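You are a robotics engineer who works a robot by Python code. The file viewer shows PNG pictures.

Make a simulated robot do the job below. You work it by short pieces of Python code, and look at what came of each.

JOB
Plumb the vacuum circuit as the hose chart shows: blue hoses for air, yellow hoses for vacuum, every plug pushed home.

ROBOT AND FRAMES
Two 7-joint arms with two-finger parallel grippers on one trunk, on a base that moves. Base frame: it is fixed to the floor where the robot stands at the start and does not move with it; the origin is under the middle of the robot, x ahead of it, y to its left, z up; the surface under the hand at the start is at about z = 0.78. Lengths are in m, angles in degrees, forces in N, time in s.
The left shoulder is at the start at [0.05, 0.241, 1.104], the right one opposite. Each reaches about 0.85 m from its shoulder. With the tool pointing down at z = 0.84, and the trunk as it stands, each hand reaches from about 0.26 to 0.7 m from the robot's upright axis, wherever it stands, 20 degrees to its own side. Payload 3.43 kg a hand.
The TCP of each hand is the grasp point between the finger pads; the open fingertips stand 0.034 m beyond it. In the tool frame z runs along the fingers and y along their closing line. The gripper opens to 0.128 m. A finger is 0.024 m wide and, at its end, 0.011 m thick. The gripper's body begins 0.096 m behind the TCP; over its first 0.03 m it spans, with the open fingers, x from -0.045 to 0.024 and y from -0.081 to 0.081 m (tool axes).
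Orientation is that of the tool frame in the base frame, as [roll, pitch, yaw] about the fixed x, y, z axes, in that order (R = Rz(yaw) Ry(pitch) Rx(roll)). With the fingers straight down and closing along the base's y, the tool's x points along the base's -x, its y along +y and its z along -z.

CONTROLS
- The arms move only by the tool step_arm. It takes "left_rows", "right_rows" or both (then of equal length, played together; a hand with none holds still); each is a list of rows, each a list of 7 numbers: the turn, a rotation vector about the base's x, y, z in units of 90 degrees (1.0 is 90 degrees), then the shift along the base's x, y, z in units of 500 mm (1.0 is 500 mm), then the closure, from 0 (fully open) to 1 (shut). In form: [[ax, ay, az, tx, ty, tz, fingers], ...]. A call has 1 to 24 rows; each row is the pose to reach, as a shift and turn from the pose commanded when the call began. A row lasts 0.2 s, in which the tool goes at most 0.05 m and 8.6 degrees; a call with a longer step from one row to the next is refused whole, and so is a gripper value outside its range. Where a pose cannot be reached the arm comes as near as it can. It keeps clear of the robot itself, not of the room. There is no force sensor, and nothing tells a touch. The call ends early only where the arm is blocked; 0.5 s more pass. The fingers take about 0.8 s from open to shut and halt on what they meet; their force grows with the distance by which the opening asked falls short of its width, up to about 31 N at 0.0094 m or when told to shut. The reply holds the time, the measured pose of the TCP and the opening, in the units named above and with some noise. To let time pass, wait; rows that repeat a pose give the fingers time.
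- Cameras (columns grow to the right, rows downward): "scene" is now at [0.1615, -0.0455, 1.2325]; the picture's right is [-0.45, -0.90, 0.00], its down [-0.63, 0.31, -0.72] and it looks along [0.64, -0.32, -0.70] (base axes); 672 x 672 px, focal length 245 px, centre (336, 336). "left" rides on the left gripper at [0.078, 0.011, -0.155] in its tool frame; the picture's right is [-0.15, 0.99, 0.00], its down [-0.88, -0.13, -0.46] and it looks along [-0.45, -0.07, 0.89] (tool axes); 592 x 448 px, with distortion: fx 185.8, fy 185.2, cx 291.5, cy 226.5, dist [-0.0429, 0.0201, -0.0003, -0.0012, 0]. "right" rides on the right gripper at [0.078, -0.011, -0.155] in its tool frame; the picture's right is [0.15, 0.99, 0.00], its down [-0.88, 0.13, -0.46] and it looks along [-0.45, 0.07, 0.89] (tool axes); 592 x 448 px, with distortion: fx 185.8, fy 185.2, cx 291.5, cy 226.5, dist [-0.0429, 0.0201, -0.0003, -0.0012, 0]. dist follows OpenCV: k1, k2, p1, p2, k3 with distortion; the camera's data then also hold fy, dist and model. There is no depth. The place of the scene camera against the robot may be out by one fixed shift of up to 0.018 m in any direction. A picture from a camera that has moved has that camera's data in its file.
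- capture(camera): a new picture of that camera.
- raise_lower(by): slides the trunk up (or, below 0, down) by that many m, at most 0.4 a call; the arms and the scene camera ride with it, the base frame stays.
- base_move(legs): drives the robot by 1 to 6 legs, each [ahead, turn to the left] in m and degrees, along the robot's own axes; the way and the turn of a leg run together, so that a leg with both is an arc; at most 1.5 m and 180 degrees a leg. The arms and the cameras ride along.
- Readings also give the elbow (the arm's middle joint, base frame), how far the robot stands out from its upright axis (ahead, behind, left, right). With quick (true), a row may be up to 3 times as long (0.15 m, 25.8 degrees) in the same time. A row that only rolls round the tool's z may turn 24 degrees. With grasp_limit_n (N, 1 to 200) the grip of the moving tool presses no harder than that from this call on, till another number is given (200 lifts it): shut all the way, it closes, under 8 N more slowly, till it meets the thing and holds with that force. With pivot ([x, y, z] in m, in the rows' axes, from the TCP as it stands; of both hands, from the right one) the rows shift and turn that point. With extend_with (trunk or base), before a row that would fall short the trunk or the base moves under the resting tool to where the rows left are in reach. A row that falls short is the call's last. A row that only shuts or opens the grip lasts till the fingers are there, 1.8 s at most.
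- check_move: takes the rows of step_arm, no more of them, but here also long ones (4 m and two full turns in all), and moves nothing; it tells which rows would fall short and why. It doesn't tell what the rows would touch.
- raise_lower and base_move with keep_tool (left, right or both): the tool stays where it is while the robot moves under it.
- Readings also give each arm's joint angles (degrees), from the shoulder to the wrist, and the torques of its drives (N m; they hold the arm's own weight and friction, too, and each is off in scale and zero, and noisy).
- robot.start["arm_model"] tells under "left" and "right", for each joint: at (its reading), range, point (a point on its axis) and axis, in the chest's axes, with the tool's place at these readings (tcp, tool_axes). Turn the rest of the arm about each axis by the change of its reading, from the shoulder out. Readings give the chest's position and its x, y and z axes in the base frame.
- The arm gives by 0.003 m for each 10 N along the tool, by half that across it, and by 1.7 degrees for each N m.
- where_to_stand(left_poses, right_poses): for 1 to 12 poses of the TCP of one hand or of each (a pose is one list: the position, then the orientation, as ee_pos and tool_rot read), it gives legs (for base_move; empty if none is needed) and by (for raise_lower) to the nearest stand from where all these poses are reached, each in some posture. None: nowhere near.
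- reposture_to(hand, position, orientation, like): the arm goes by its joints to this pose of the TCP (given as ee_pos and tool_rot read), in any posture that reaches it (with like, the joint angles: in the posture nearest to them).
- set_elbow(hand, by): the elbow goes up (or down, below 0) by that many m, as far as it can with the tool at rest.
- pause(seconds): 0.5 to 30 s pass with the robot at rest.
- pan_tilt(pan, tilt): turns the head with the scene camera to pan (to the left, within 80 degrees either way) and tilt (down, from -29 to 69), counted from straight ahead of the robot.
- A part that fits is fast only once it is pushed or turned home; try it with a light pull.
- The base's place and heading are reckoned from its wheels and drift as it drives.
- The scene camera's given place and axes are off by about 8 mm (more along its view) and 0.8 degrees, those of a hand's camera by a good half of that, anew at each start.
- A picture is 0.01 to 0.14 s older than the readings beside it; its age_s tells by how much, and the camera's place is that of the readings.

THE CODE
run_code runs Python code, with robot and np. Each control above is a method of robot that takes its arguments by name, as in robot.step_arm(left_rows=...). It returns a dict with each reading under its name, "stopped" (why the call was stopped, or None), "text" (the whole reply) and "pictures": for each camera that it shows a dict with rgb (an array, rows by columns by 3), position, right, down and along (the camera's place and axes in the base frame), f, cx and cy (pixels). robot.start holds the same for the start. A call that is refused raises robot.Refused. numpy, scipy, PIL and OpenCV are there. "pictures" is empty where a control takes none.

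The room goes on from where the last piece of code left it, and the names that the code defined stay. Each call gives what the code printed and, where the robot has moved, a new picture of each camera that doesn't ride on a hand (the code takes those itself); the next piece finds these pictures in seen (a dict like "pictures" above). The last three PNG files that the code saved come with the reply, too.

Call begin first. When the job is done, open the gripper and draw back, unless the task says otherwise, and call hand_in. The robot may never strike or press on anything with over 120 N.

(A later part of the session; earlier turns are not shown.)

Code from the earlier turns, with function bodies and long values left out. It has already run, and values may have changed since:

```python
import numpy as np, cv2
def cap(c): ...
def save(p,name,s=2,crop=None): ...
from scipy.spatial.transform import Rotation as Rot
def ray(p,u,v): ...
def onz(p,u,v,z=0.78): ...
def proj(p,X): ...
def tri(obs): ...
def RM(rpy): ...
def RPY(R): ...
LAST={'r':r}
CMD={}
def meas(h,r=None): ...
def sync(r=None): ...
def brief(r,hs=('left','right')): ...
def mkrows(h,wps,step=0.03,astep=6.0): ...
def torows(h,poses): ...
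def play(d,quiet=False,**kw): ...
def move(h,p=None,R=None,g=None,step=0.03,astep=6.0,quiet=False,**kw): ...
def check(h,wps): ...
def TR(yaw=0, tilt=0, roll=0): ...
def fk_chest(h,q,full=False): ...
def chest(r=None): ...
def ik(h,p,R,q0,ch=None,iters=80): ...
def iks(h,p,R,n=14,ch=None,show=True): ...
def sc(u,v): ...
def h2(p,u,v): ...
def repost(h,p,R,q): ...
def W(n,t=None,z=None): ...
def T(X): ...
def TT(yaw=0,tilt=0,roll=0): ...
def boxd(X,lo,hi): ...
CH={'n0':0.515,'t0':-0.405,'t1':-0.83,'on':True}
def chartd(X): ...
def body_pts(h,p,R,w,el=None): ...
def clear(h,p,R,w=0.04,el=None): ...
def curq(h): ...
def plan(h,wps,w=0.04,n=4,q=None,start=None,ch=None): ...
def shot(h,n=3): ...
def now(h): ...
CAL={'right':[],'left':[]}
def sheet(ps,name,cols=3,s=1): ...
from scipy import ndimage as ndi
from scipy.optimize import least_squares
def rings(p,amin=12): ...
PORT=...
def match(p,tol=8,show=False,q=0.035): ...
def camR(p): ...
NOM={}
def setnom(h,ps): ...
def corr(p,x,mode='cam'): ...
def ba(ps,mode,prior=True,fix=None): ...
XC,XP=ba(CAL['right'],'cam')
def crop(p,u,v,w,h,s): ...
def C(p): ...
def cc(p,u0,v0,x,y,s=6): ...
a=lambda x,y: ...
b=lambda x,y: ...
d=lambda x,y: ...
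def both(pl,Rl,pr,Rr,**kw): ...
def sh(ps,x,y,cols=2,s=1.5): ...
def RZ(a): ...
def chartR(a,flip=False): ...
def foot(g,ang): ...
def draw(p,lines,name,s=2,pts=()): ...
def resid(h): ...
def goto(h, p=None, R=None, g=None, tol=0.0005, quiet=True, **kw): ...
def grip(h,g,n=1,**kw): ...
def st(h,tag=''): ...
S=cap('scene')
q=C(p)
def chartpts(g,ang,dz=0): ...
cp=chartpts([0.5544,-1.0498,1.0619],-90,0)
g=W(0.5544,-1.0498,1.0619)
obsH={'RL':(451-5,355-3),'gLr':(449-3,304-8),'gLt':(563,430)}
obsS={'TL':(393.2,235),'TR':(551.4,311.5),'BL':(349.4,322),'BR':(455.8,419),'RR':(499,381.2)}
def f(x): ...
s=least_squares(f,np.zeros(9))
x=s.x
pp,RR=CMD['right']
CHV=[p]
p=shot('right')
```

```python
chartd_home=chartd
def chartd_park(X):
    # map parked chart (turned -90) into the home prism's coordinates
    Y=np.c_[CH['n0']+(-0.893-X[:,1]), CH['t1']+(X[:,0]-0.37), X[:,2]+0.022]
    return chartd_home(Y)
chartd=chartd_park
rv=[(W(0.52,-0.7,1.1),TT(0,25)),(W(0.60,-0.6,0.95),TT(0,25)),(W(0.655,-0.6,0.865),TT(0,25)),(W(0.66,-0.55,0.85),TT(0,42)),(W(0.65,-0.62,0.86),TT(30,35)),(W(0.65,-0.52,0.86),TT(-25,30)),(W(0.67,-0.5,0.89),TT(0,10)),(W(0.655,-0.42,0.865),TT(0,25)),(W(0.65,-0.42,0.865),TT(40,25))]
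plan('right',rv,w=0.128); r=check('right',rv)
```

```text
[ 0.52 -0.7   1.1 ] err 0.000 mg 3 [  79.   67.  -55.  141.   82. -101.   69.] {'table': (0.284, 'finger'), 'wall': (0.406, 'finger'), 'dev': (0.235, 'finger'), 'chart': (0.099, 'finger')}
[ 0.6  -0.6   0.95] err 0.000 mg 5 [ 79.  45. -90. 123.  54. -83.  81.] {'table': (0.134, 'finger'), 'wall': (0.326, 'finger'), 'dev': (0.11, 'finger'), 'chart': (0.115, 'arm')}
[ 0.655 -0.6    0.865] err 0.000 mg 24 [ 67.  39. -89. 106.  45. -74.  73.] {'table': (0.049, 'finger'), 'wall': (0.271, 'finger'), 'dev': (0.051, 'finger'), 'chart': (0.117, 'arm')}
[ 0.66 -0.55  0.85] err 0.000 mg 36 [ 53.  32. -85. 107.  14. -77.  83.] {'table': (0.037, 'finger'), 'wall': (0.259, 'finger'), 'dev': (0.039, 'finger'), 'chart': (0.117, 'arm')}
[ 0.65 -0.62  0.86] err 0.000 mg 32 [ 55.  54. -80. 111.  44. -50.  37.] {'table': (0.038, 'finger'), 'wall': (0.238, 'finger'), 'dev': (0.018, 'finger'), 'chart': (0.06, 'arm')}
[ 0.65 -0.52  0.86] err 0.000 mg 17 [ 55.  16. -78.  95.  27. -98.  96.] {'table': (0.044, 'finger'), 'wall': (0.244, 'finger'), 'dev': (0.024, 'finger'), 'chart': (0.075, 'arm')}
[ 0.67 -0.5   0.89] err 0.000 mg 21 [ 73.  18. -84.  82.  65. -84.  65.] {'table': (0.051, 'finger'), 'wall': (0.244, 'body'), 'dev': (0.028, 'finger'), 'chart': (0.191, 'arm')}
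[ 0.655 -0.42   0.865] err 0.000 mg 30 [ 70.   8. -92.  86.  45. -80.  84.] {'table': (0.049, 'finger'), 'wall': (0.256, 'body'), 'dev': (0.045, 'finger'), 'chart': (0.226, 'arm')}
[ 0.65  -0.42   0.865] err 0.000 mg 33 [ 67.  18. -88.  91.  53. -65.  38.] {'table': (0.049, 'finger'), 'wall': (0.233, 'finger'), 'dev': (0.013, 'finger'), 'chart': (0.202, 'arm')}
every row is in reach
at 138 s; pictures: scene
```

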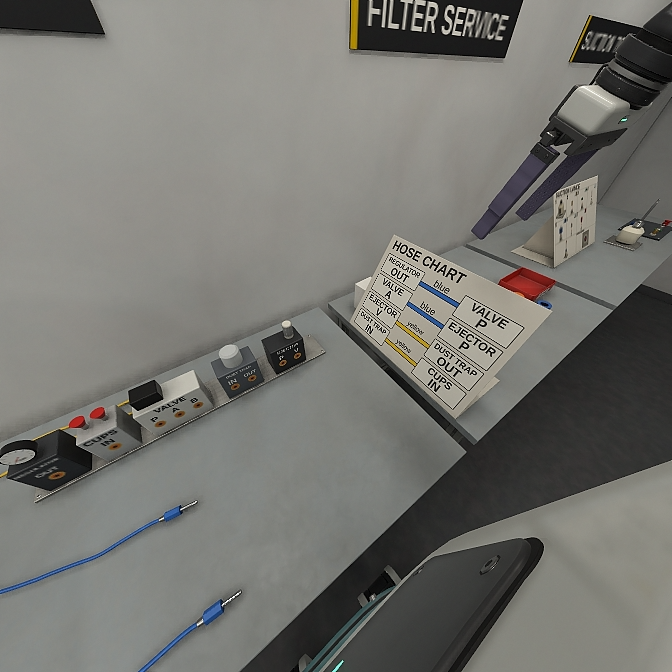

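```python
move('right',W(0.56,-0.75,1.19),TT(0,20),quiet=True)
move('right',W(0.56,-0.66,1.08),TT(0,25)); print(now('right'))
r=robot.set_elbow(hand='right',by=0.06); sync(r); brief(r,['right'])
CAL2=[]
for p_,R_ in rv[1:]:
    move('right',p_-W(0.008,0,0),R_,quiet=True); d0=resid('right'); CAL2.append(shot('right')); print(now('right')['chart'],d0[0].round(1),resid('right')[0].round(1),LAST['r']['chest position'])
move('right',W(0.56,-0.55,1.0),TT(0,25))
XC['right']
for p in CAL2: 
    p['obs']=match(C(p),10,q=0.027)
print([list(p['obs']) for p in CAL2])
ba(CAL2,'cam'); ba(CAL2,'tcp'); xx,XP=ba(CAL2+CAL['left'],'cam'); ba(CAL2+CAL['left'],'tcp')
sheet([crop(CAL2[2],200,230,300,110,3),crop(CAL2[1],260,230,300,110,3)],'a.png',1)
```

```text
right [0.4195, -0.7549, 1.0816] [-179.9, 25.0, 168.7] w 0.1273 q [71.5, 53.1, -53.6, 134.2, 71.3, -106.5, 70.8] elb [0.2032, -0.985, 1.1758]
{'table': (0.266, 'finger'), 'wall': (0.367, 'finger'), 'dev': (0.192, 'finger'), 'chart': (0.099, 'arm')}
right [0.4208, -0.7565, 1.0826] [-180.0, 25.0, 168.7] w 0.1273 q [84.7, 57.0, -67.3, 133.8, 76.0, -98.8, 73.0] elb [0.1928, -0.9935, 1.2135]
(0.108, 'arm') [ 1.3  0.8 -0.7] [ 1.1  0.7 -0.5] [0.0528, -0.4676, 1.225]
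(0.109, 'arm') [-0.1  0.5 -0.4] [-0.   0.4 -0.8] [0.0541, -0.4672, 1.2242]
(0.123, 'arm') [ 0.1  1.4 -2.8] [ 0.   1.6 -3. ] [0.0542, -0.4672, 1.2242]
(0.078, 'arm') [ 0.3  1.8 -1.1] [ 0.7  1.7 -1.1] [0.0542, -0.4672, 1.2246]
(0.193, 'arm') [ 0.2  1.5 -1.7] [ 0.8  1.4 -1.5] [0.0525, -0.4685, 1.2244]
(0.206, 'arm') [ 1.4  1.4 -1.9] [ 1.2  1.3 -2.1] [0.053, -0.4674, 1.2243]
(0.244, 'arm') [ 1.   1.3 -1.4] [ 1.   1.4 -1.4] [0.0546, -0.4684, 1.2253]
(0.2, 'arm') [-0.1  0.7 -2.4] [ 0.1  0.6 -2.3] [0.0546, -0.4683, 1.2248]
right [0.4442, -0.6474, 0.9986] [-179.8, 25.3, 169.1] w 0.1273 q [77.0, 34.4, -79.4, 128.7, 57.9, -99.7, 88.7] elb [0.2869, -0.9188, 1.168]
[['vP', 'dIN', 'dOUT', 'eP', 'eV'], ['vP', 'vA', 'vB', 'dOUT', 'eP', 'eV'], ['reg', 'cups', 'vP', 'vA', 'dIN', 'dOUT', 'eP'], ['dIN', 'dOUT', 'eP'], ['vP', 'vA', 'vB', 'dIN', 'dOUT', 'eP', 'eV'], ['dIN', 'dOUT', 'eV'], ['reg', 'vA', 'vB', 'dIN', 'eP', 'eV'], ['vP', 'vA', 'vB', 'dIN', 'dOUT']]
cam rms 0.387 n 82
right dt mm [-2.8324 -4.0956 -2.2565] dr [-0.1302  0.2427  0.0741] sd [0.5274 0.8816 0.5395] [0.1004 0.0899 0.0631]
  dIN [ 0.7298 -0.4902  0.8228] [0.496  0.4481 0.8817]
  dOUT [ 0.7303 -0.5338  0.8222] [0.512  0.4436 0.856 ]
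  eP [ 0.7306 -0.6193  0.822 ] [0.4866 0.4935 0.8718]
  eV [ 0.7317 -0.6644  0.821 ] [0.6039 0.6318 0.9629]
  reg [ 0.7278 -0.1451  0.8251] [1.5511 1.6367 1.3413]
  vA [ 0.7307 -0.3619  0.8223] [0.7853 0.5073 0.9684]
  vB [ 0.7317 -0.4018  0.8215] [0.8356 0.4742 0.9985]
  vP [ 0.7311 -0.3212  0.8221] [0.9596 0.6113 0.9789]
tcp rms 0.304 n 82
right dt mm [-2.3879 -0.4261 -2.5711] dr [ 0.1374 -0.0534  0.0016] sd [0.5307 0.889  0.5423] [0.101  0.0903 0.0636]
  dIN [ 0.733  -0.4903  0.8234] [0.5011 0.45   0.886 ]
  dOUT [ 0.733  -0.5341  0.8235] [0.5151 0.4459 0.8606]
  eP [ 0.7325 -0.6204  0.8242] [0.4888 0.4945 0.8764]
  eV [ 0.7323 -0.6642  0.8245] [0.6001 0.633  0.9658]
  reg [ 0.7349 -0.1397  0.822 ] [1.594  1.6656 1.3698]
  vA [ 0.7326 -0.3621  0.8237] [0.7876 0.5065 0.9747]
  vB [ 0.7316 -0.4025  0.8246] [0.8296 0.4713 1.0013]
  vP [ 0.7329 -0.3217  0.8235] [0.9624 0.6092 0.9852]
cam rms 0.328 n 142
left dt mm [-5.6544 -1.84    1.4372] dr [0.0006 0.2622 0.3115] sd [0.7    0.7516 0.5491] [0.0881 0.0953 0.0673]
right dt mm [-2.4215 -4.0546 -2.0988] dr [-0.1072  0.1477  0.0854] sd [0.4698 0.7086 0.4283] [0.0982 0.0694 0.0522]
  cups [ 0.7305 -0.2368  0.8233] [0.4338 0.3967 0.6936]
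  dIN [ 0.7305 -0.4901  0.8222] [0.3448 0.375  0.6252]
  dOUT [ 0.7304 -0.5339  0.822 ] [0.3531 0.3711 0.6306]
  eP [ 0.7305 -0.6194  0.822 ] [0.4612 0.4324 0.6878]
  eV [ 0.7315 -0.6645  0.821 ] [0.5575 0.5895 0.8028]
  reg [ 0.7305 -0.1421  0.8238] [0.4538 0.4075 0.715 ]
  vA [ 0.7309 -0.3621  0.8221] [0.3489 0.3465 0.6138]
  vB [ 0.731  -0.4023  0.822 ] [0.3495 0.3635 0.6221]
  vP [ 0.7308 -0.322   0.8223] [0.3827 0.3469 0.6174]
tcp rms 0.288 n 142
left dt mm [-6.8356 -1.1605  1.5135] dr [-0.0514  0.4513 -0.0568] sd [0.7048 0.7559 0.5507] [0.0882 0.0958 0.0677]
right dt mm [-2.5357 -0.3822 -2.5029] dr [ 0.1246  0.041  -0.0229] sd [0.4719 0.7134 0.4304] [0.0985 0.0696 0.0525]
  cups [ 0.7326 -0.2372  0.8232] [0.4383 0.3981 0.6984]
  dIN [ 0.733  -0.4899  0.8235] [0.3473 0.3763 0.6284]
  dOUT [ 0.7331 -0.5337  0.8235] [0.3558 0.3727 0.6337]
  eP [ 0.7327 -0.6201  0.8241] [0.4632 0.4342 0.6918]
  eV [ 0.7327 -0.6638  0.8244] [0.5549 0.5901 0.8046]
  reg [ 0.7324 -0.1425  0.8232] [0.4585 0.4095 0.7209]
  vA [ 0.7322 -0.362   0.8239] [0.3498 0.3483 0.6181]
  vB [ 0.732  -0.4019  0.8242] [0.3504 0.3648 0.6259]
  vP [ 0.732  -0.3219  0.8239] [0.3841 0.3489 0.6219]
at 161 s; pictures: scene, a.png
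```

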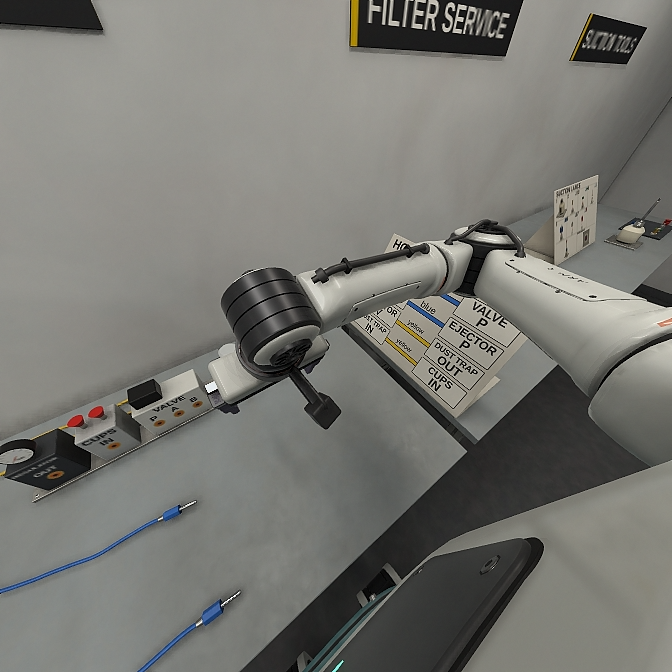

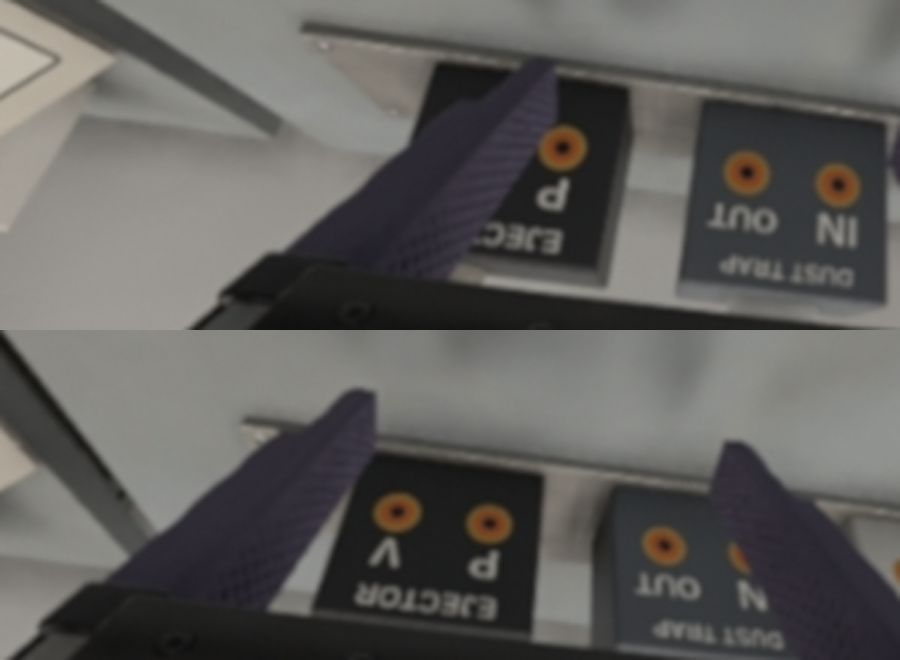

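```python
XCc,XPc=xx,XP
import io,contextlib
with contextlib.redirect_stdout(io.StringIO()): XCt,XPt=ba(CAL2+CAL['left'],'tcp')
XC=XCc
PORT.update({k:(XPc[k]+XPt[k])/2 for k in XPc})
def toolcam(h,p,mode):
    q=dict(p); Rn=NOM[h][1]; x=(XCt if mode=='t' else XCc)[h]
    q['position']=NOM[h][0]+Rn@x[:3]; Rc=Rn@Rot.from_rotvec(x[3:6]).as_matrix(); q['right'],q['down'],q['along']=Rc.T; return q
ims=[]
for h,p in [('right',CAL2[0]),('left',CAL['left'][-1])]:
    s_=8; u0,v0=205,180
    im=cv2.resize(p['rgb'][v0:v0+70,u0:u0+190],None,fx=s_,fy=s_,interpolation=cv2.INTER_CUBIC)
    im=np.clip(im.astype(float)*1.5,0,255).astype(np.uint8)
    for mode,col in(('t',(255,0,0)),('c',(0,255,0))):
        q=toolcam(h,p,mode); print(h,mode,q['position'])
        for sy in(-1,1):
            for x in(-0.012,0.012):
                for y in(p['w']/2,p['w']/2+0.011):
                    uv=proj(q,[x,sy*y,0.034]); cv2.circle(im,tuple(int(v) for v in (uv-[u0,v0]+0.5)*s_),3,col,-1)
    ims.append(im)
sheet(ims,'a.png',1)
```

```text
right t [ 0.0794 -0.0138 -0.1579]
right c [ 0.0825 -0.0142 -0.1559]
left t [ 0.0792  0.0048 -0.1525]
left c [ 0.0796  0.0061 -0.1523]
at 161 s; pictures: a.png
```

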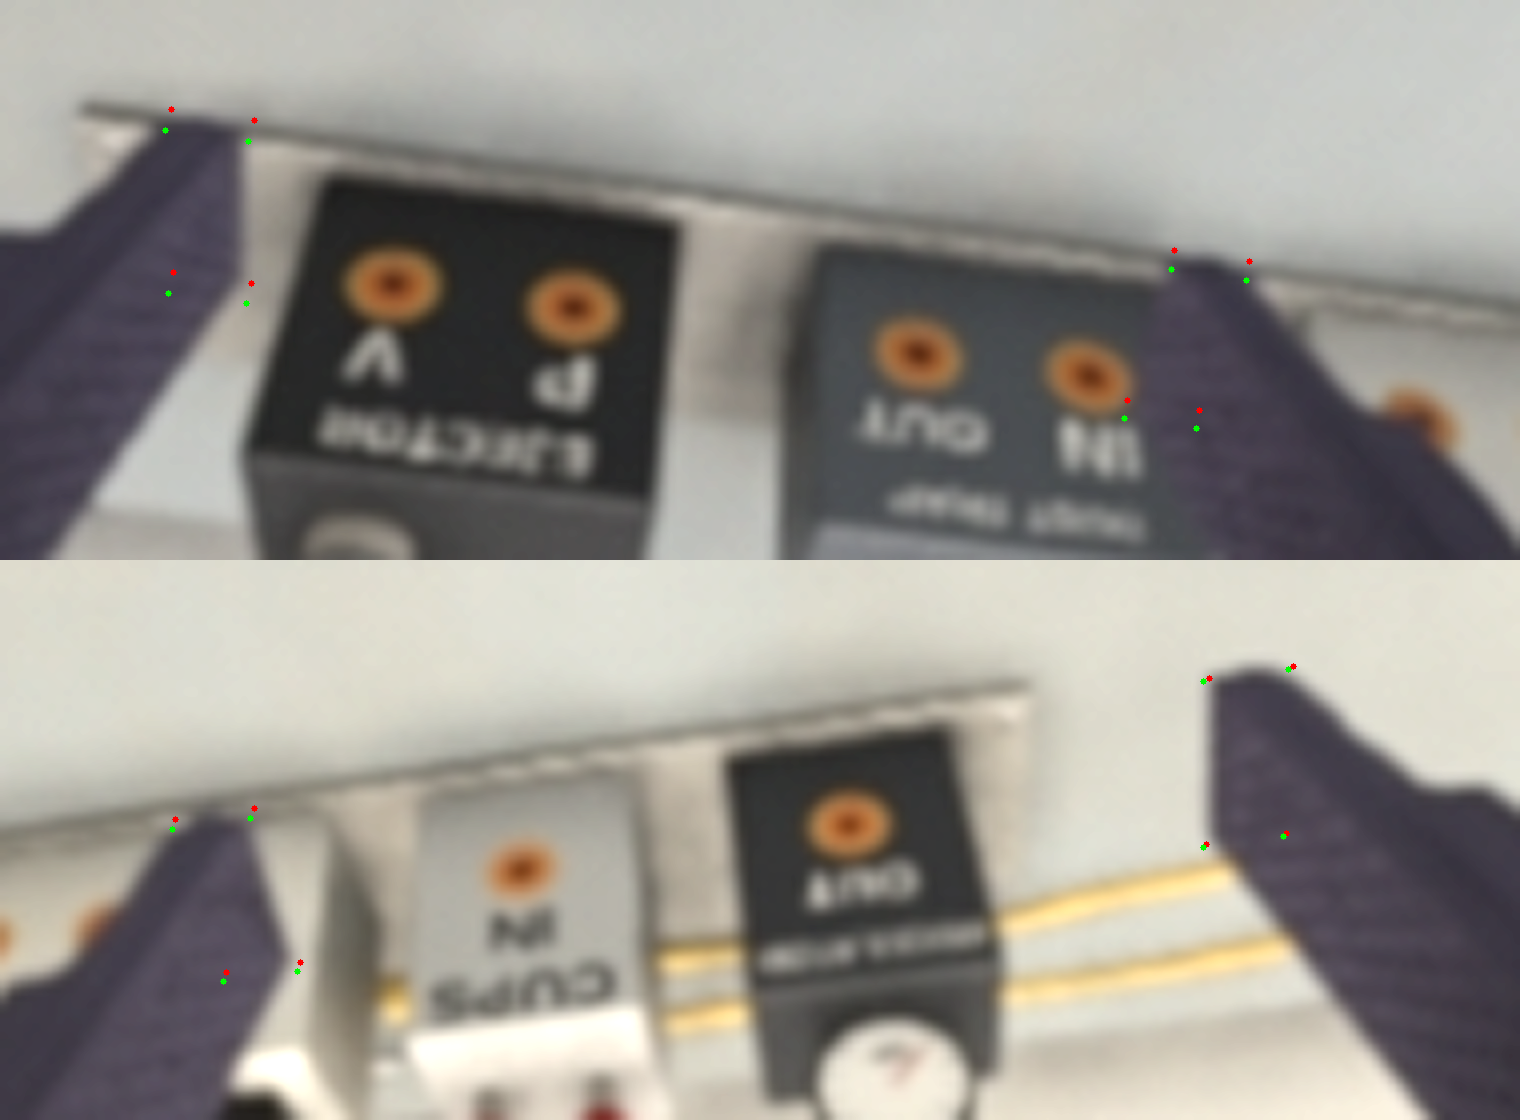

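```python
XC=XCt; PORT.update(XPt)
def C(p): return corr(p,XCt[p['h']],'tcp')
ZT=0.7785; TILT=25; PL=0.0255; PR=0.0075
def hexpts(c,ax,roll=0):
    ax=ax/np.linalg.norm(ax); s=np.cross([0,0,1.],ax); s/=np.linalg.norm(s); u=np.cross(ax,s)
    an=np.radians(np.arange(6)*60+roll)
    ring=PR*(np.outer(np.cos(an),s)+np.outer(np.sin(an),u))
    return np.r_[c+ring+ax*PL/2,c+ring-ax*PL/2]
def colmap(p,col):
    im=p['rgb'].astype(float); r_,g_,b_=im[...,0],im[...,1],im[...,2]
    return (b_-r_)/(b_+r_+30) if col=='b' else (0.5*(r_+g_)-b_)/(0.5*(r_+g_)+b_+30)
def hulld(uv,G):
    H=cv2.convexHull(uv.astype(np.float32),returnPoints=False)[:,0]; H=uv[H]
    e=np.roll(H,-1,0)-H; nrm=np.c_[e[:,1],-e[:,0]]; nrm/=np.linalg.norm(nrm,axis=1,keepdims=True)+1e-12
    if ((H.mean(0)-H)*nrm).sum()>0: nrm=-nrm
    return ((G[:,None,:]-H[None])*nrm[None]).sum(-1).max(1)
def dirv(yaw,pitch=0): return W(np.cos(np.radians(yaw))*np.cos(np.radians(pitch)),np.sin(np.radians(yaw))*np.cos(np.radians(pitch)),np.sin(np.radians(pitch)))
def fitplug(ps,col,n,t,yaw,z=None,freez=False,name='a.png',search=0.02):
    z=ZT+0.0065 if z is None else z
    qs=[C(p) for p in ps]; Ms=[]
    c=W(n,t,z)
    for j,q in enumerate(qs):
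        m=colmap(q,col); uv=proj(q,c); sc_=q['f']/np.linalg.norm(c-q['position'])
        yy,xx=np.mgrid[:448,:592]; near=np.hypot(xx-uv[0],yy-uv[1])<(search+0.015)*sc_
        hi=np.percentile(m[near],98); lo=np.median(m[near&(m<0.4*hi)]); m=np.clip((m-lo)/(0.85*hi-lo),0,1)
        if j==0:
            dt=ndi.distance_transform_edt(m>0.5)*near; w_=ndi.gaussian_filter(dt,0.004*sc_); v,u=np.unravel_index(w_.argmax(),w_.shape)
            c=onz(q,u,v,z)
        Ms.append(m)
    x=np.r_[T(c),yaw]
    for it in range(3):
        Gs=[]
        for q,m in zip(qs,Ms):
            uv=proj(q,hexpts(W(x[:3]),dirv(x[3]))); lo=np.maximum(uv.min(0).astype(int)-5,0); hi=np.minimum(uv.max(0).astype(int)+6,[592,448])
            G=np.mgrid[lo[0]:hi[0],lo[1]:hi[1]].reshape(2,-1).T; G=G[hulld(uv,G)<3.5]; Gs.append((G,m[G[:,1],G[:,0]]))
        def f(y):
            zz=y[2] if freez else z
            return np.concatenate([1/(1+np.exp(np.clip((hulld(proj(q,hexpts(W(y[0],y[1],zz),dirv(y[3]))),G)-0.2)/0.6,-30,30)))-mv for q,(G,mv) in zip(qs,Gs)]+[[(y[2]-z)*(1 if freez else 1000)]])
        s=least_squares(f,x,x_scale=[.001,.001,.001,3],diff_step=None,loss='soft_l1',f_scale=0.3); x=s.x
    ims=[]
    for q in qs:
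        c=W(x[:3]); uv=proj(q,c); u0,v0=int(uv[0])-50,int(uv[1])-50; im=crop(q,uv[0],uv[1],100,100,6).copy()
        f6=lambda X:((np.atleast_2d(proj(q,X))-[u0,v0]+0.5)*6).astype(np.int32)
        cv2.polylines(im,[cv2.convexHull(f6(hexpts(c,dirv(x[3]))))],True,(255,0,0),1)
        for X in f6([c+dirv(x[3])*(PL/2+0.028),c-dirv(x[3])*(PL/2+0.01)]): cv2.circle(im,tuple(int(a) for a in X),3,(255,0,0),-1)
        ims.append(im)
    if name: sheet(ims,name,len(ims))
    print('plug n,t,z,yaw',x,'rms',np.sqrt(np.mean(s.fun**2)).round(3))
    return x
GA=0.0147; GH=0.0359-0.0055   # plug body centre: GA ahead of and GH below the TCP
def grasp_pose(x,up=0,tilt=None,back=0):
    R=TT(x[3],TILT if tilt is None else tilt)
    return W(x[:3])-dirv(x[3])*(GA+back)+[0,0,GH+up],R
move('right',W(0.5,-0.72,1.05),TT(0,20),quiet=True)
x0=np.array([0.556,-0.299,0.785,-99.])
wp=[(W(0.55,-0.25,0.98),TT(-50,25)),grasp_pose(x0,0.05)]
plan('left',wp)
move('left',*wp[0],g=0.6,quiet=True); goto('left',*wp[1],quiet=False)
p=shot('left'); x=fitplug([p],'b',x0[0],x0[1],x0[3]); save(p,'b.png')
```

```text
[ 0.55 -0.25  0.98] err 0.000 mg 9 [ 78.  69. -83. 129.  79. -65.  11.] {'table': (0.164, 'finger'), 'wall': (0.335, 'body'), 'dev': (0.151, 'finger'), 'chart': (0.635, 'finger')}
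[ 0.558 -0.284  0.865] err 0.000 mg 20 [ 62.  53. -80. 103.  91. -66. -55.] {'table': (0.05, 'finger'), 'wall': (0.295, 'body'), 'dev': (0.088, 'body'), 'chart': (0.584, 'finger')}
left [0.4924, -0.3879, 0.8656] [180.0, 24.8, 69.7] w 0.0507 q [73.2, 52.8, -95.5, 103.1, 96.4, -58.4, -55.3] elb [0.3814, -0.0453, 1.1642]
resid [ 0.0662 -0.3905  0.2   ] [ 0.1975 -0.0315 -0.1   ]
plug n,t,z,yaw [  0.5545  -0.3061   0.785  -98.2606] rms 0.211
at 169 s; pictures: scene, a.png, b.png
```

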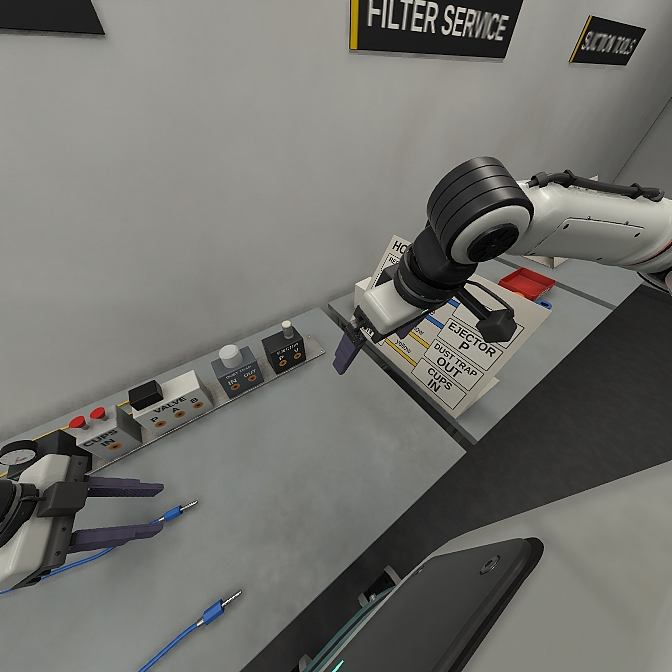

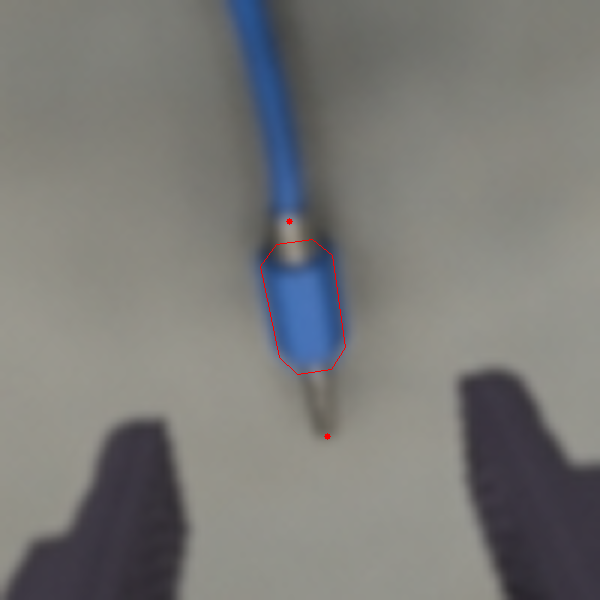

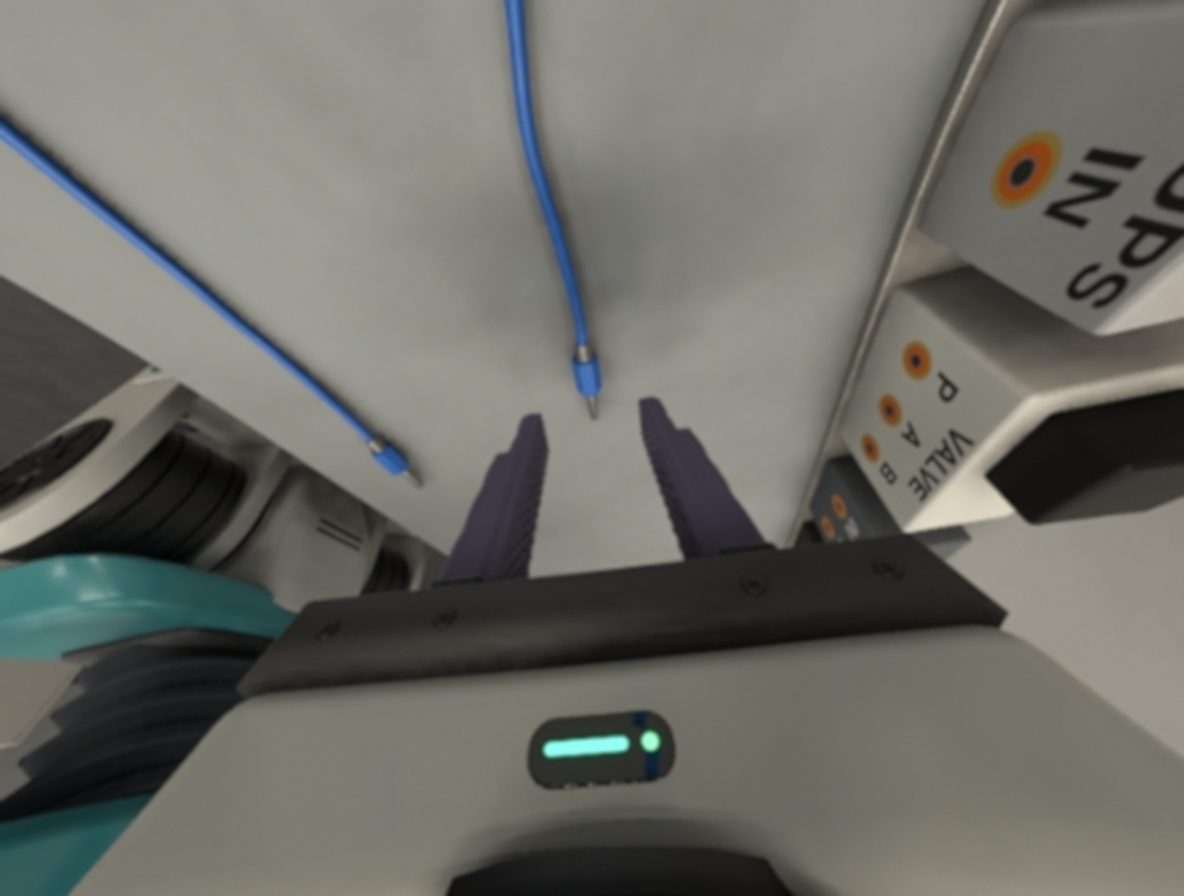

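```python
def cylpts(c,ax,a0,a1,r):
    s=np.cross([0,0,1.],ax); s/=np.linalg.norm(s); u=np.cross(ax,s); an=np.radians(np.arange(12)*30)
    ring=r*(np.outer(np.cos(an),s)+np.outer(np.sin(an),u)); return np.r_[c+ring+ax*a0,c+ring+ax*a1]
def fitplug(ps,col,n,t,yaw,z=None,freez=False,name='a.png',search=0.02):
    z=ZT+0.007 if z is None else z
    qs=[C(p) for p in ps]; Ms=[]
    c=W(n,t,z)
    for j,q in enumerate(qs):
        m=colmap(q,col); uv=proj(q,c); sc_=q['f']/np.linalg.norm(c-q['position'])
        yy,xx=np.mgrid[:448,:592]; near=np.hypot(xx-uv[0],yy-uv[1])<(search+0.015)*sc_
        hi=np.percentile(m[near],98); lo=np.median(m[near&(m<0.4*hi)]); m=np.clip((m-lo)/(0.95*hi-lo),0,1)
        if j==0:
            dt=ndi.distance_transform_edt(m>0.5)*near; w_=ndi.gaussian_filter(dt,0.004*sc_); v,u=np.unravel_index(w_.argmax(),w_.shape)
            c=onz(q,u,v,z)
        Ms.append(m)
    x=np.r_[T(c),yaw,0.3]
    for it in range(4):
        Gs=[]
        for q,m in zip(qs,Ms):
            c=W(x[:3]); ax=dirv(x[3])
            uv=proj(q,hexpts(c,ax)); lo=np.maximum(uv.min(0).astype(int)-5,0); hi=np.minimum(uv.max(0).astype(int)+6,[592,448])
            G=np.mgrid[lo[0]:hi[0],lo[1]:hi[1]].reshape(2,-1).T; G=G[hulld(uv,G)<3.5]
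            if (q['position']-c)@ax<-PL/2: G=G[hulld(proj(q,cylpts(c,ax,-PL/2,-PL/2-0.02,0.005)),G)>0.7]
            if (q['position']-c)@ax>PL/2: G=G[hulld(proj(q,cylpts(c,ax,PL/2,PL/2+0.02,0.003)),G)>0.7]
            Gs.append((G,m[G[:,1],G[:,0]]))
        def f(y):
            zz=y[2] if freez else z
            return np.concatenate([1/(1+np.exp(np.clip((hulld(proj(q,hexpts(W(y[0],y[1],zz),dirv(y[3]))),G)-y[4])/0.6,-30,30)))-mv for q,(G,mv) in zip(qs,Gs)]+[[(y[2]-z)*(1 if freez else 1000),(y[4]-0.5)*2]])
        s=least_squares(f,x,x_scale=[.001,.001,.001,3,1],loss='soft_l1',f_scale=0.3); x=s.x
    ims=[]
    for q in qs:
        c=W(x[:3]); uv=proj(q,c); u0,v0=int(uv[0])-50,int(uv[1])-50; im=crop(q,uv[0],uv[1],100,100,5).copy()
        f6=lambda X:((np.atleast_2d(proj(q,X))-[u0,v0]+0.5)*5).astype(np.int32)
        cv2.polylines(im,[cv2.convexHull(f6(hexpts(c,dirv(x[3]))))],True,(255,0,0),1)
        for X in f6([c+dirv(x[3])*(PL/2+0.028),c-dirv(x[3])*(PL/2+0.01)]): cv2.circle(im,tuple(int(a) for a in X),3,(255,0,0),-1)
        ims.append(im)
    if name: sheet(ims,name,len(ims))
    print('plug n,t,z,yaw,pad',x,'rms',np.sqrt(np.mean(s.fun**2)).round(3))
    return x[:4]
fitplug([p],'b',x0[0],x0[1],x0[3],name=None)
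x=fitplug([p,CAL['left'][1],CAL['left'][2]],'b',x0[0],x0[1],x0[3],freez=True)
```

```text
plug n,t,z,yaw,pad [  0.5549  -0.3035   0.7855 -98.2274   0.3708] rms 0.057
plug n,t,z,yaw,pad [  0.5559  -0.302    0.7869 -98.0634   0.7761] rms 0.142
at 169 s; pictures: a.png
```

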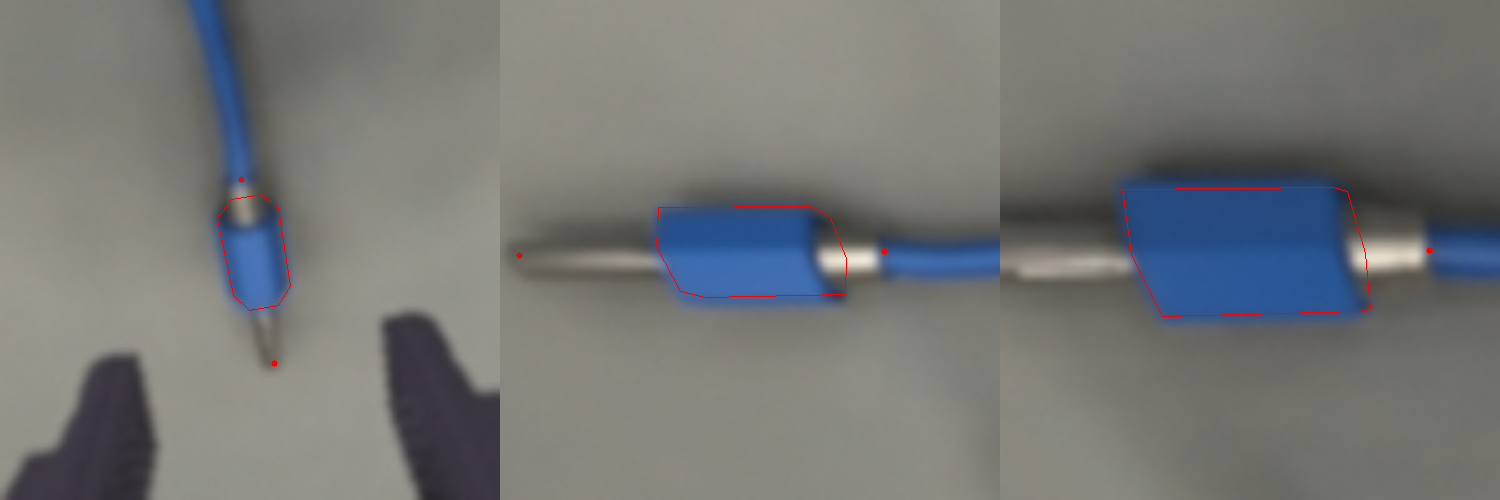

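```python
ZT=0.780; GH=0.030
x=np.array([0.5553,-0.3022,0.7869,-99.])
goto('left',*grasp_pose(x,0.012),g=0.73,step=0.015)
p=shot('left'); x1=fitplug([p],'b',x[0],x[1],x[3],name='a.png'); x[:2]=x1[:2]
goto('left',*grasp_pose(x,0.0),step=0.006,quiet=False); st('left')
p=shot('left'); x2=fitplug([p],'b',x[0],x[1],x[3],name='b.png')
```

```text
plug n,t,z,yaw,pad [  0.5555  -0.302    0.787  -98.522    0.2565] rms 0.056
left [0.4917, -0.3904, 0.817] [-179.9, 24.8, 69.7] w 0.0349 q [70.4, 50.1, -99.0, 99.1, 95.1, -53.2, -57.4] elb [0.3876, -0.0571, 1.1446]
resid [ 0.3866 -0.0101  0.1   ] [ 0.2118  0.0581 -0.1421]
 tcp [ 0.5582 -0.2875  0.817 ] res [ 0.4 -0.   0.1] [ 0.21  0.06 -0.14] w 0.0349 tq [12.08, 1.32, 5.87, 1.22, 0.18, 0.25, 0.04] cz 1.2201
plug n,t,z,yaw,pad [  0.5562  -0.3018   0.787  -98.2228   0.087 ] rms 0.059
at 174 s; pictures: scene, a.png, b.png
```

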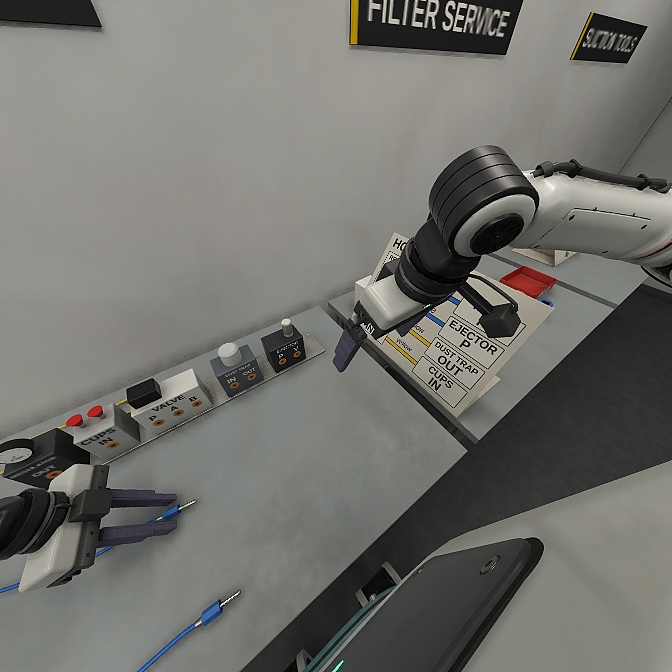

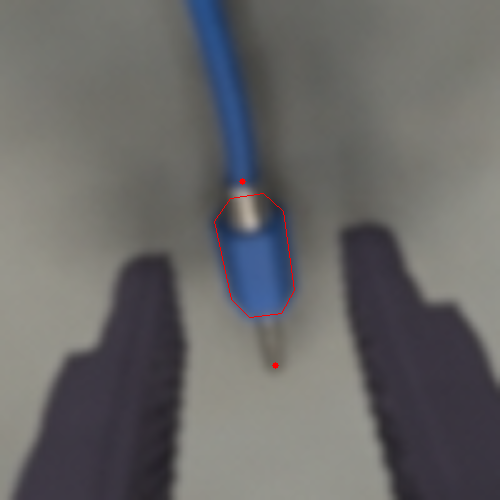

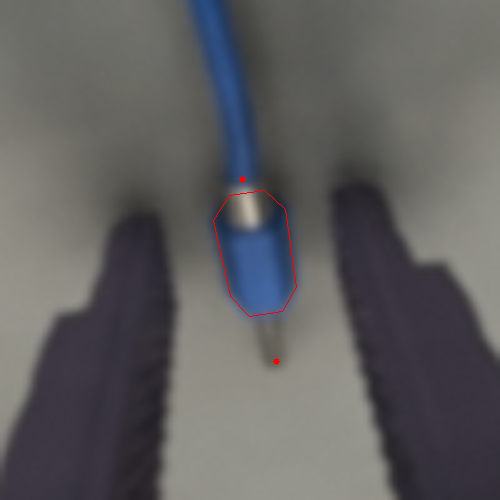

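```python
PRE=p
grip('left',0.88); st('left'); grip('left',1.0,2); st('left')
p1=shot('left')
move('left',CMD['left'][0]+[0,0,0.04],step=0.01,quiet=True); st('left')
p2=shot('left')
sheet([crop(q,295,215,70,90,7) for q in (PRE,p1,p2)],'a.png',3)
r=robot.pan_tilt(pan=10,tilt=50); LAST['r']=r
```

```text
tcp [ 0.5583 -0.287   0.8168] res [ 0.5  0.4 -0.1] [-0.28  0.14  0.06] w 0.0164 tq [12.17, 0.0, 6.02, 0.95, 0.12, 0.26, 0.06] cz 1.2201
 tcp [ 0.5582 -0.2871  0.817 ] res [0.4 0.3 0.1] [-0.01 -0.09 -0.16] w 0.0156 tq [11.71, 0.78, 5.86, 1.13, 0.17, 0.17, -0.02] cz 1.2201
 tcp [ 0.5565 -0.2877  0.8558] res [-1.3 -0.2 -1.1] [-0.   0.  -0.1] w 0.0156 tq [12.12, 0.34, 5.95, 0.82, 0.32, 0.22, -0.06] cz 1.2201
at 179 s; pictures: scene, a.png
```

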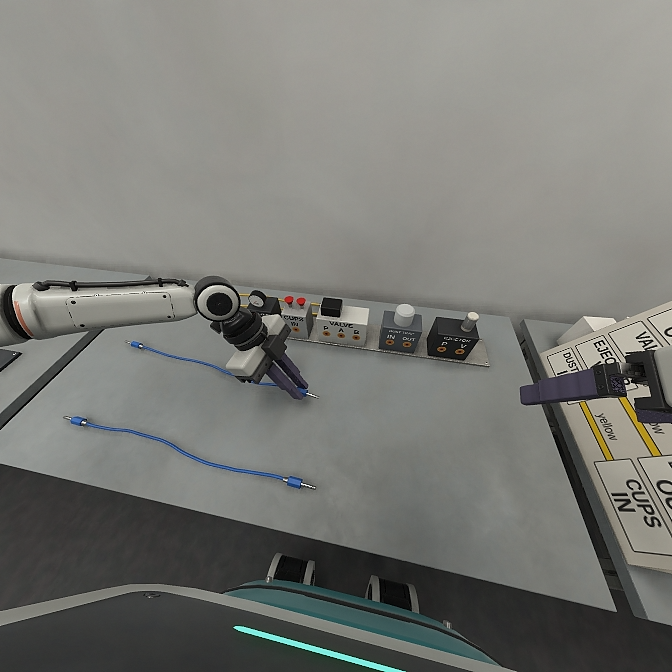

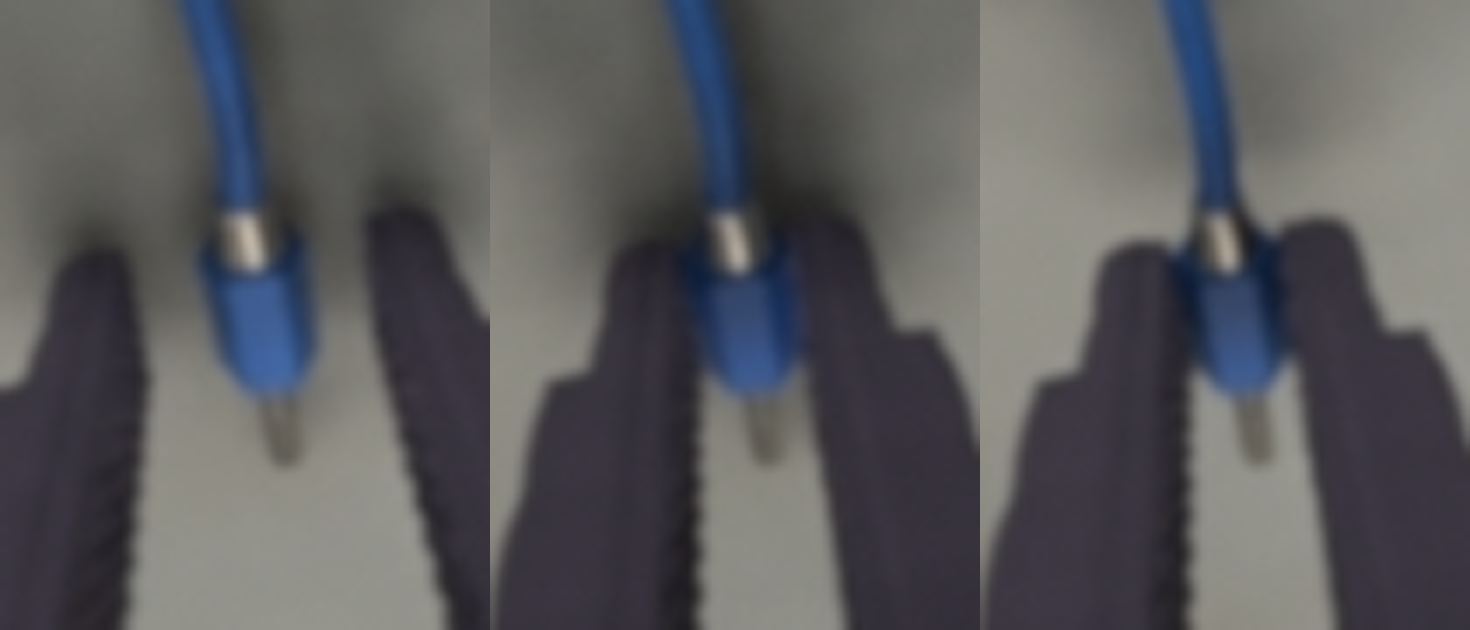

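```python
TIPA=GA+PL/2+0.029
def port_pose(k,gap,dt=0,dz=0):
    return PORT[k]+W(-gap-TIPA,dt,GH+dz),TT(0,TILT)
wp=[(W(0.60,-0.29,0.87),TT(-50,TILT)),(port_pose('vP',0.04,0,0.01)),port_pose('vP',0.012)]
plan('left',wp,w=0.016)
sv=[(W(0.60,-0.56,0.95),TT(40,40)),(W(0.655,-0.42,0.855),TT(62,55))]
plan('right',sv,w=0.06); check('right',sv)
play({'left':mkrows('left',[(a,b,1.0) for a,b in wp[:2]],step=0.015,astep=5)},quiet=True)
goto('left',*wp[2],step=0.01,quiet=False)
pL=shot('left'); save(pL,'a.png')
```

```text
[ 0.6  -0.29  0.87] err 0.000 mg 31 [ 62.  54. -82. 113.  64. -58.  10.] {'table': (0.044, 'finger'), 'wall': (0.285, 'body'), 'dev': (0.081, 'body'), 'chart': (0.578, 'finger')}
[ 0.636 -0.322  0.864] err 0.000 mg 30 [ 58.  35. -79. 108.  40. -82.  72.] {'table': (0.048, 'finger'), 'wall': (0.289, 'body'), 'dev': (0.07, 'finger'), 'chart': (0.519, 'body')}
[ 0.664 -0.322  0.854] err 0.000 mg 34 [ 61.  33. -82. 101.  41. -78.  70.] {'table': (0.038, 'finger'), 'wall': (0.262, 'finger'), 'dev': (0.042, 'finger'), 'chart': (0.515, 'body')}
[ 0.6  -0.56  0.95] err 0.000 mg 1 [ 64.  56. -80. 128.  48. -56.  39.] {'table': (0.136, 'finger'), 'wall': (0.301, 'finger'), 'dev': (0.089, 'finger'), 'chart': (0.068, 'arm')}
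[ 0.655 -0.42   0.855] err 0.000 mg 22 [ 54.  33. -84.  94.  57. -23.   2.] {'table': (0.046, 'finger'), 'wall': (0.243, 'finger'), 'dev': (0.023, 'finger'), 'chart': (0.068, 'arm')}
every row is in reach
left [0.5875, -0.4455, 0.8528] [179.5, 25.0, 168.6] w 0.0156 q [69.2, 32.8, -92.1, 100.9, 45.5, -73.2, 75.3] elb [0.4242, -0.1394, 1.126]
resid [-0.6917 -0.972  -1.0853] [ 0.4532 -0.0008  0.0113]
at 187 s; pictures: scene, a.png
```

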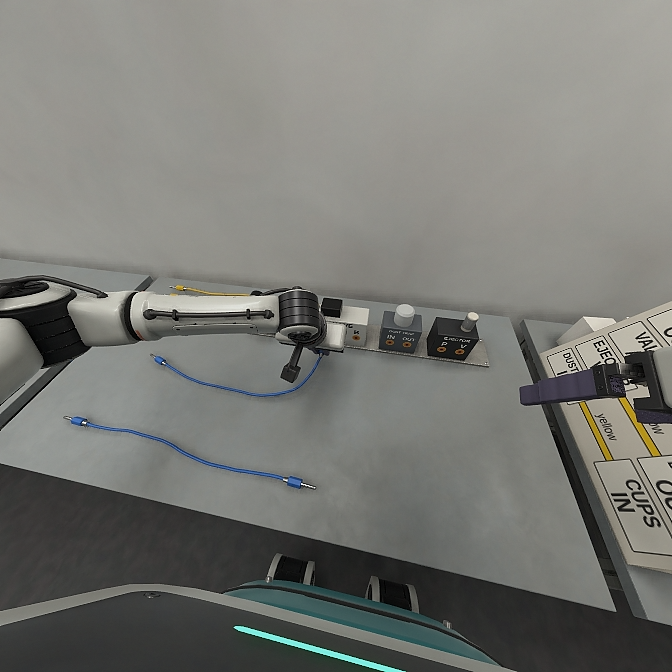

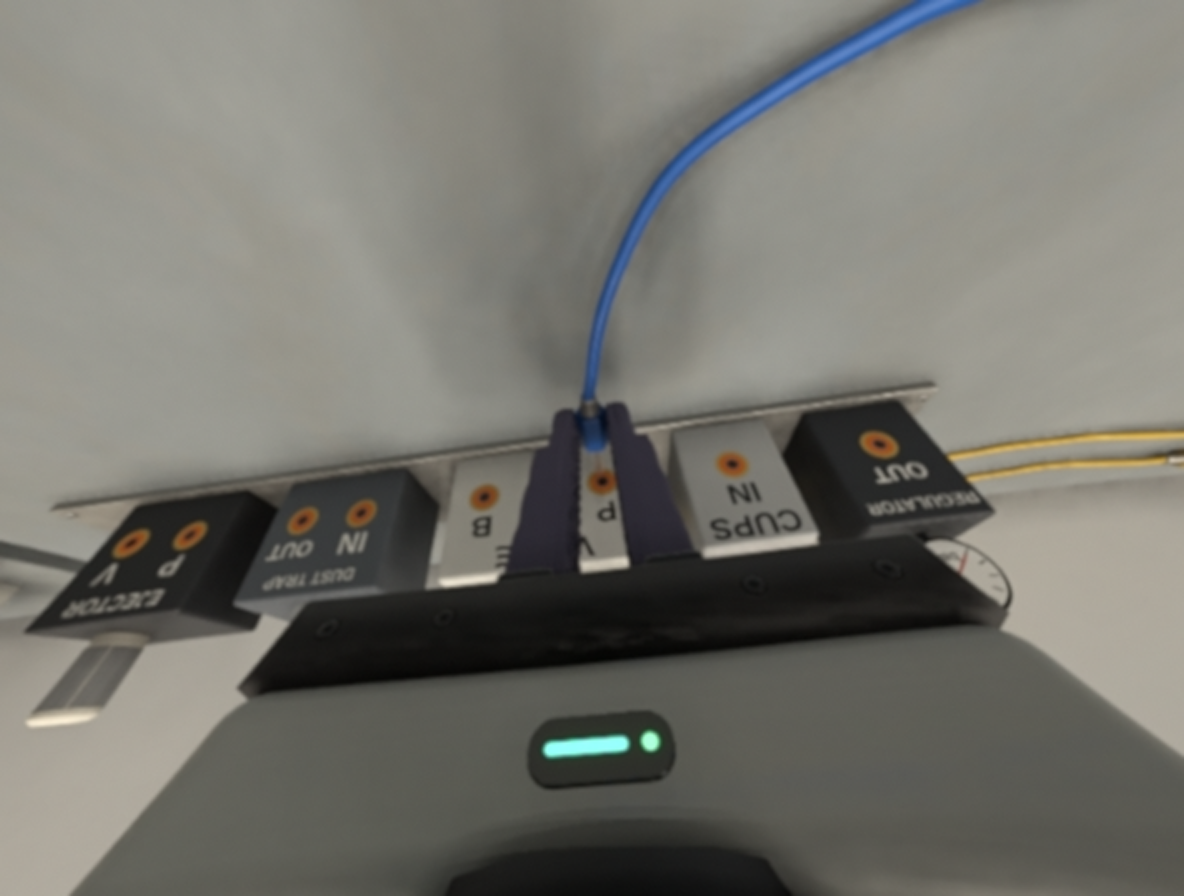

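```python
move('right',*sv[0],g=0.3,quiet=True); print(now('right'))
move('right',*sv[1],step=0.02); print(now('right'))
def model_plug(p):
    # nominal plug axis points (rear of body, front of body, tip) from the holder's measured pose
    R=p['R']@TT(0,TILT).T; c=p['tcp']+R@W(GA,0,-GH); ax=R@W(1,0,0)
    return [c-ax*PL/2,c+ax*PL/2,c+ax*(PL/2+0.029)]
def zoom(p,ctr,pts,w=70,h=70,s=10,gain=1.3):
    q=C(p); uv=proj(q,ctr); u0,v0=int(uv[0])-w//2,int(uv[1])-h//2
    im=np.clip(crop(q,uv[0],uv[1],w,h,s)*gain,0,255).astype(np.uint8).copy()
    for X,col in pts: cv2.circle(im,tuple(int(a) for a in (proj(q,X)-[u0,v0]+0.5)*s),2,col,-1)
    return im,(q,u0,v0,s)
def zp(info,x,y): q,u0,v0,s=info; return (q,u0+(x+0.5)/s-0.5,v0+(y+0.5)/s-0.5)
pL=shot('left'); pR=shot('right'); M=model_plug(pL)
pts=[(X,(255,0,0)) for X in M]+[(PORT['vP'],(0,255,0))]
a_,iL=zoom(pL,M[1],pts); b_,iR=zoom(pR,M[1],pts); sheet([a_,b_],'a.png',2); save(pR,'b.png')
```

```text
{'table': (0.134, 'finger'), 'wall': (0.29, 'finger'), 'dev': (0.078, 'finger'), 'chart': (0.069, 'arm')}
right [0.5623, -0.5392, 0.8532] [-179.8, 55.4, -129.1] w 0.0894 q [60.8, 33.3, -93.9, 93.4, 53.3, -17.4, 11.6] elb [0.2579, -0.911, 1.0876]
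{'table': (0.044, 'finger'), 'wall': (0.229, 'finger'), 'dev': (0.009, 'finger'), 'chart': (0.122, 'arm')}
at 192 s; pictures: scene, a.png, b.png
```

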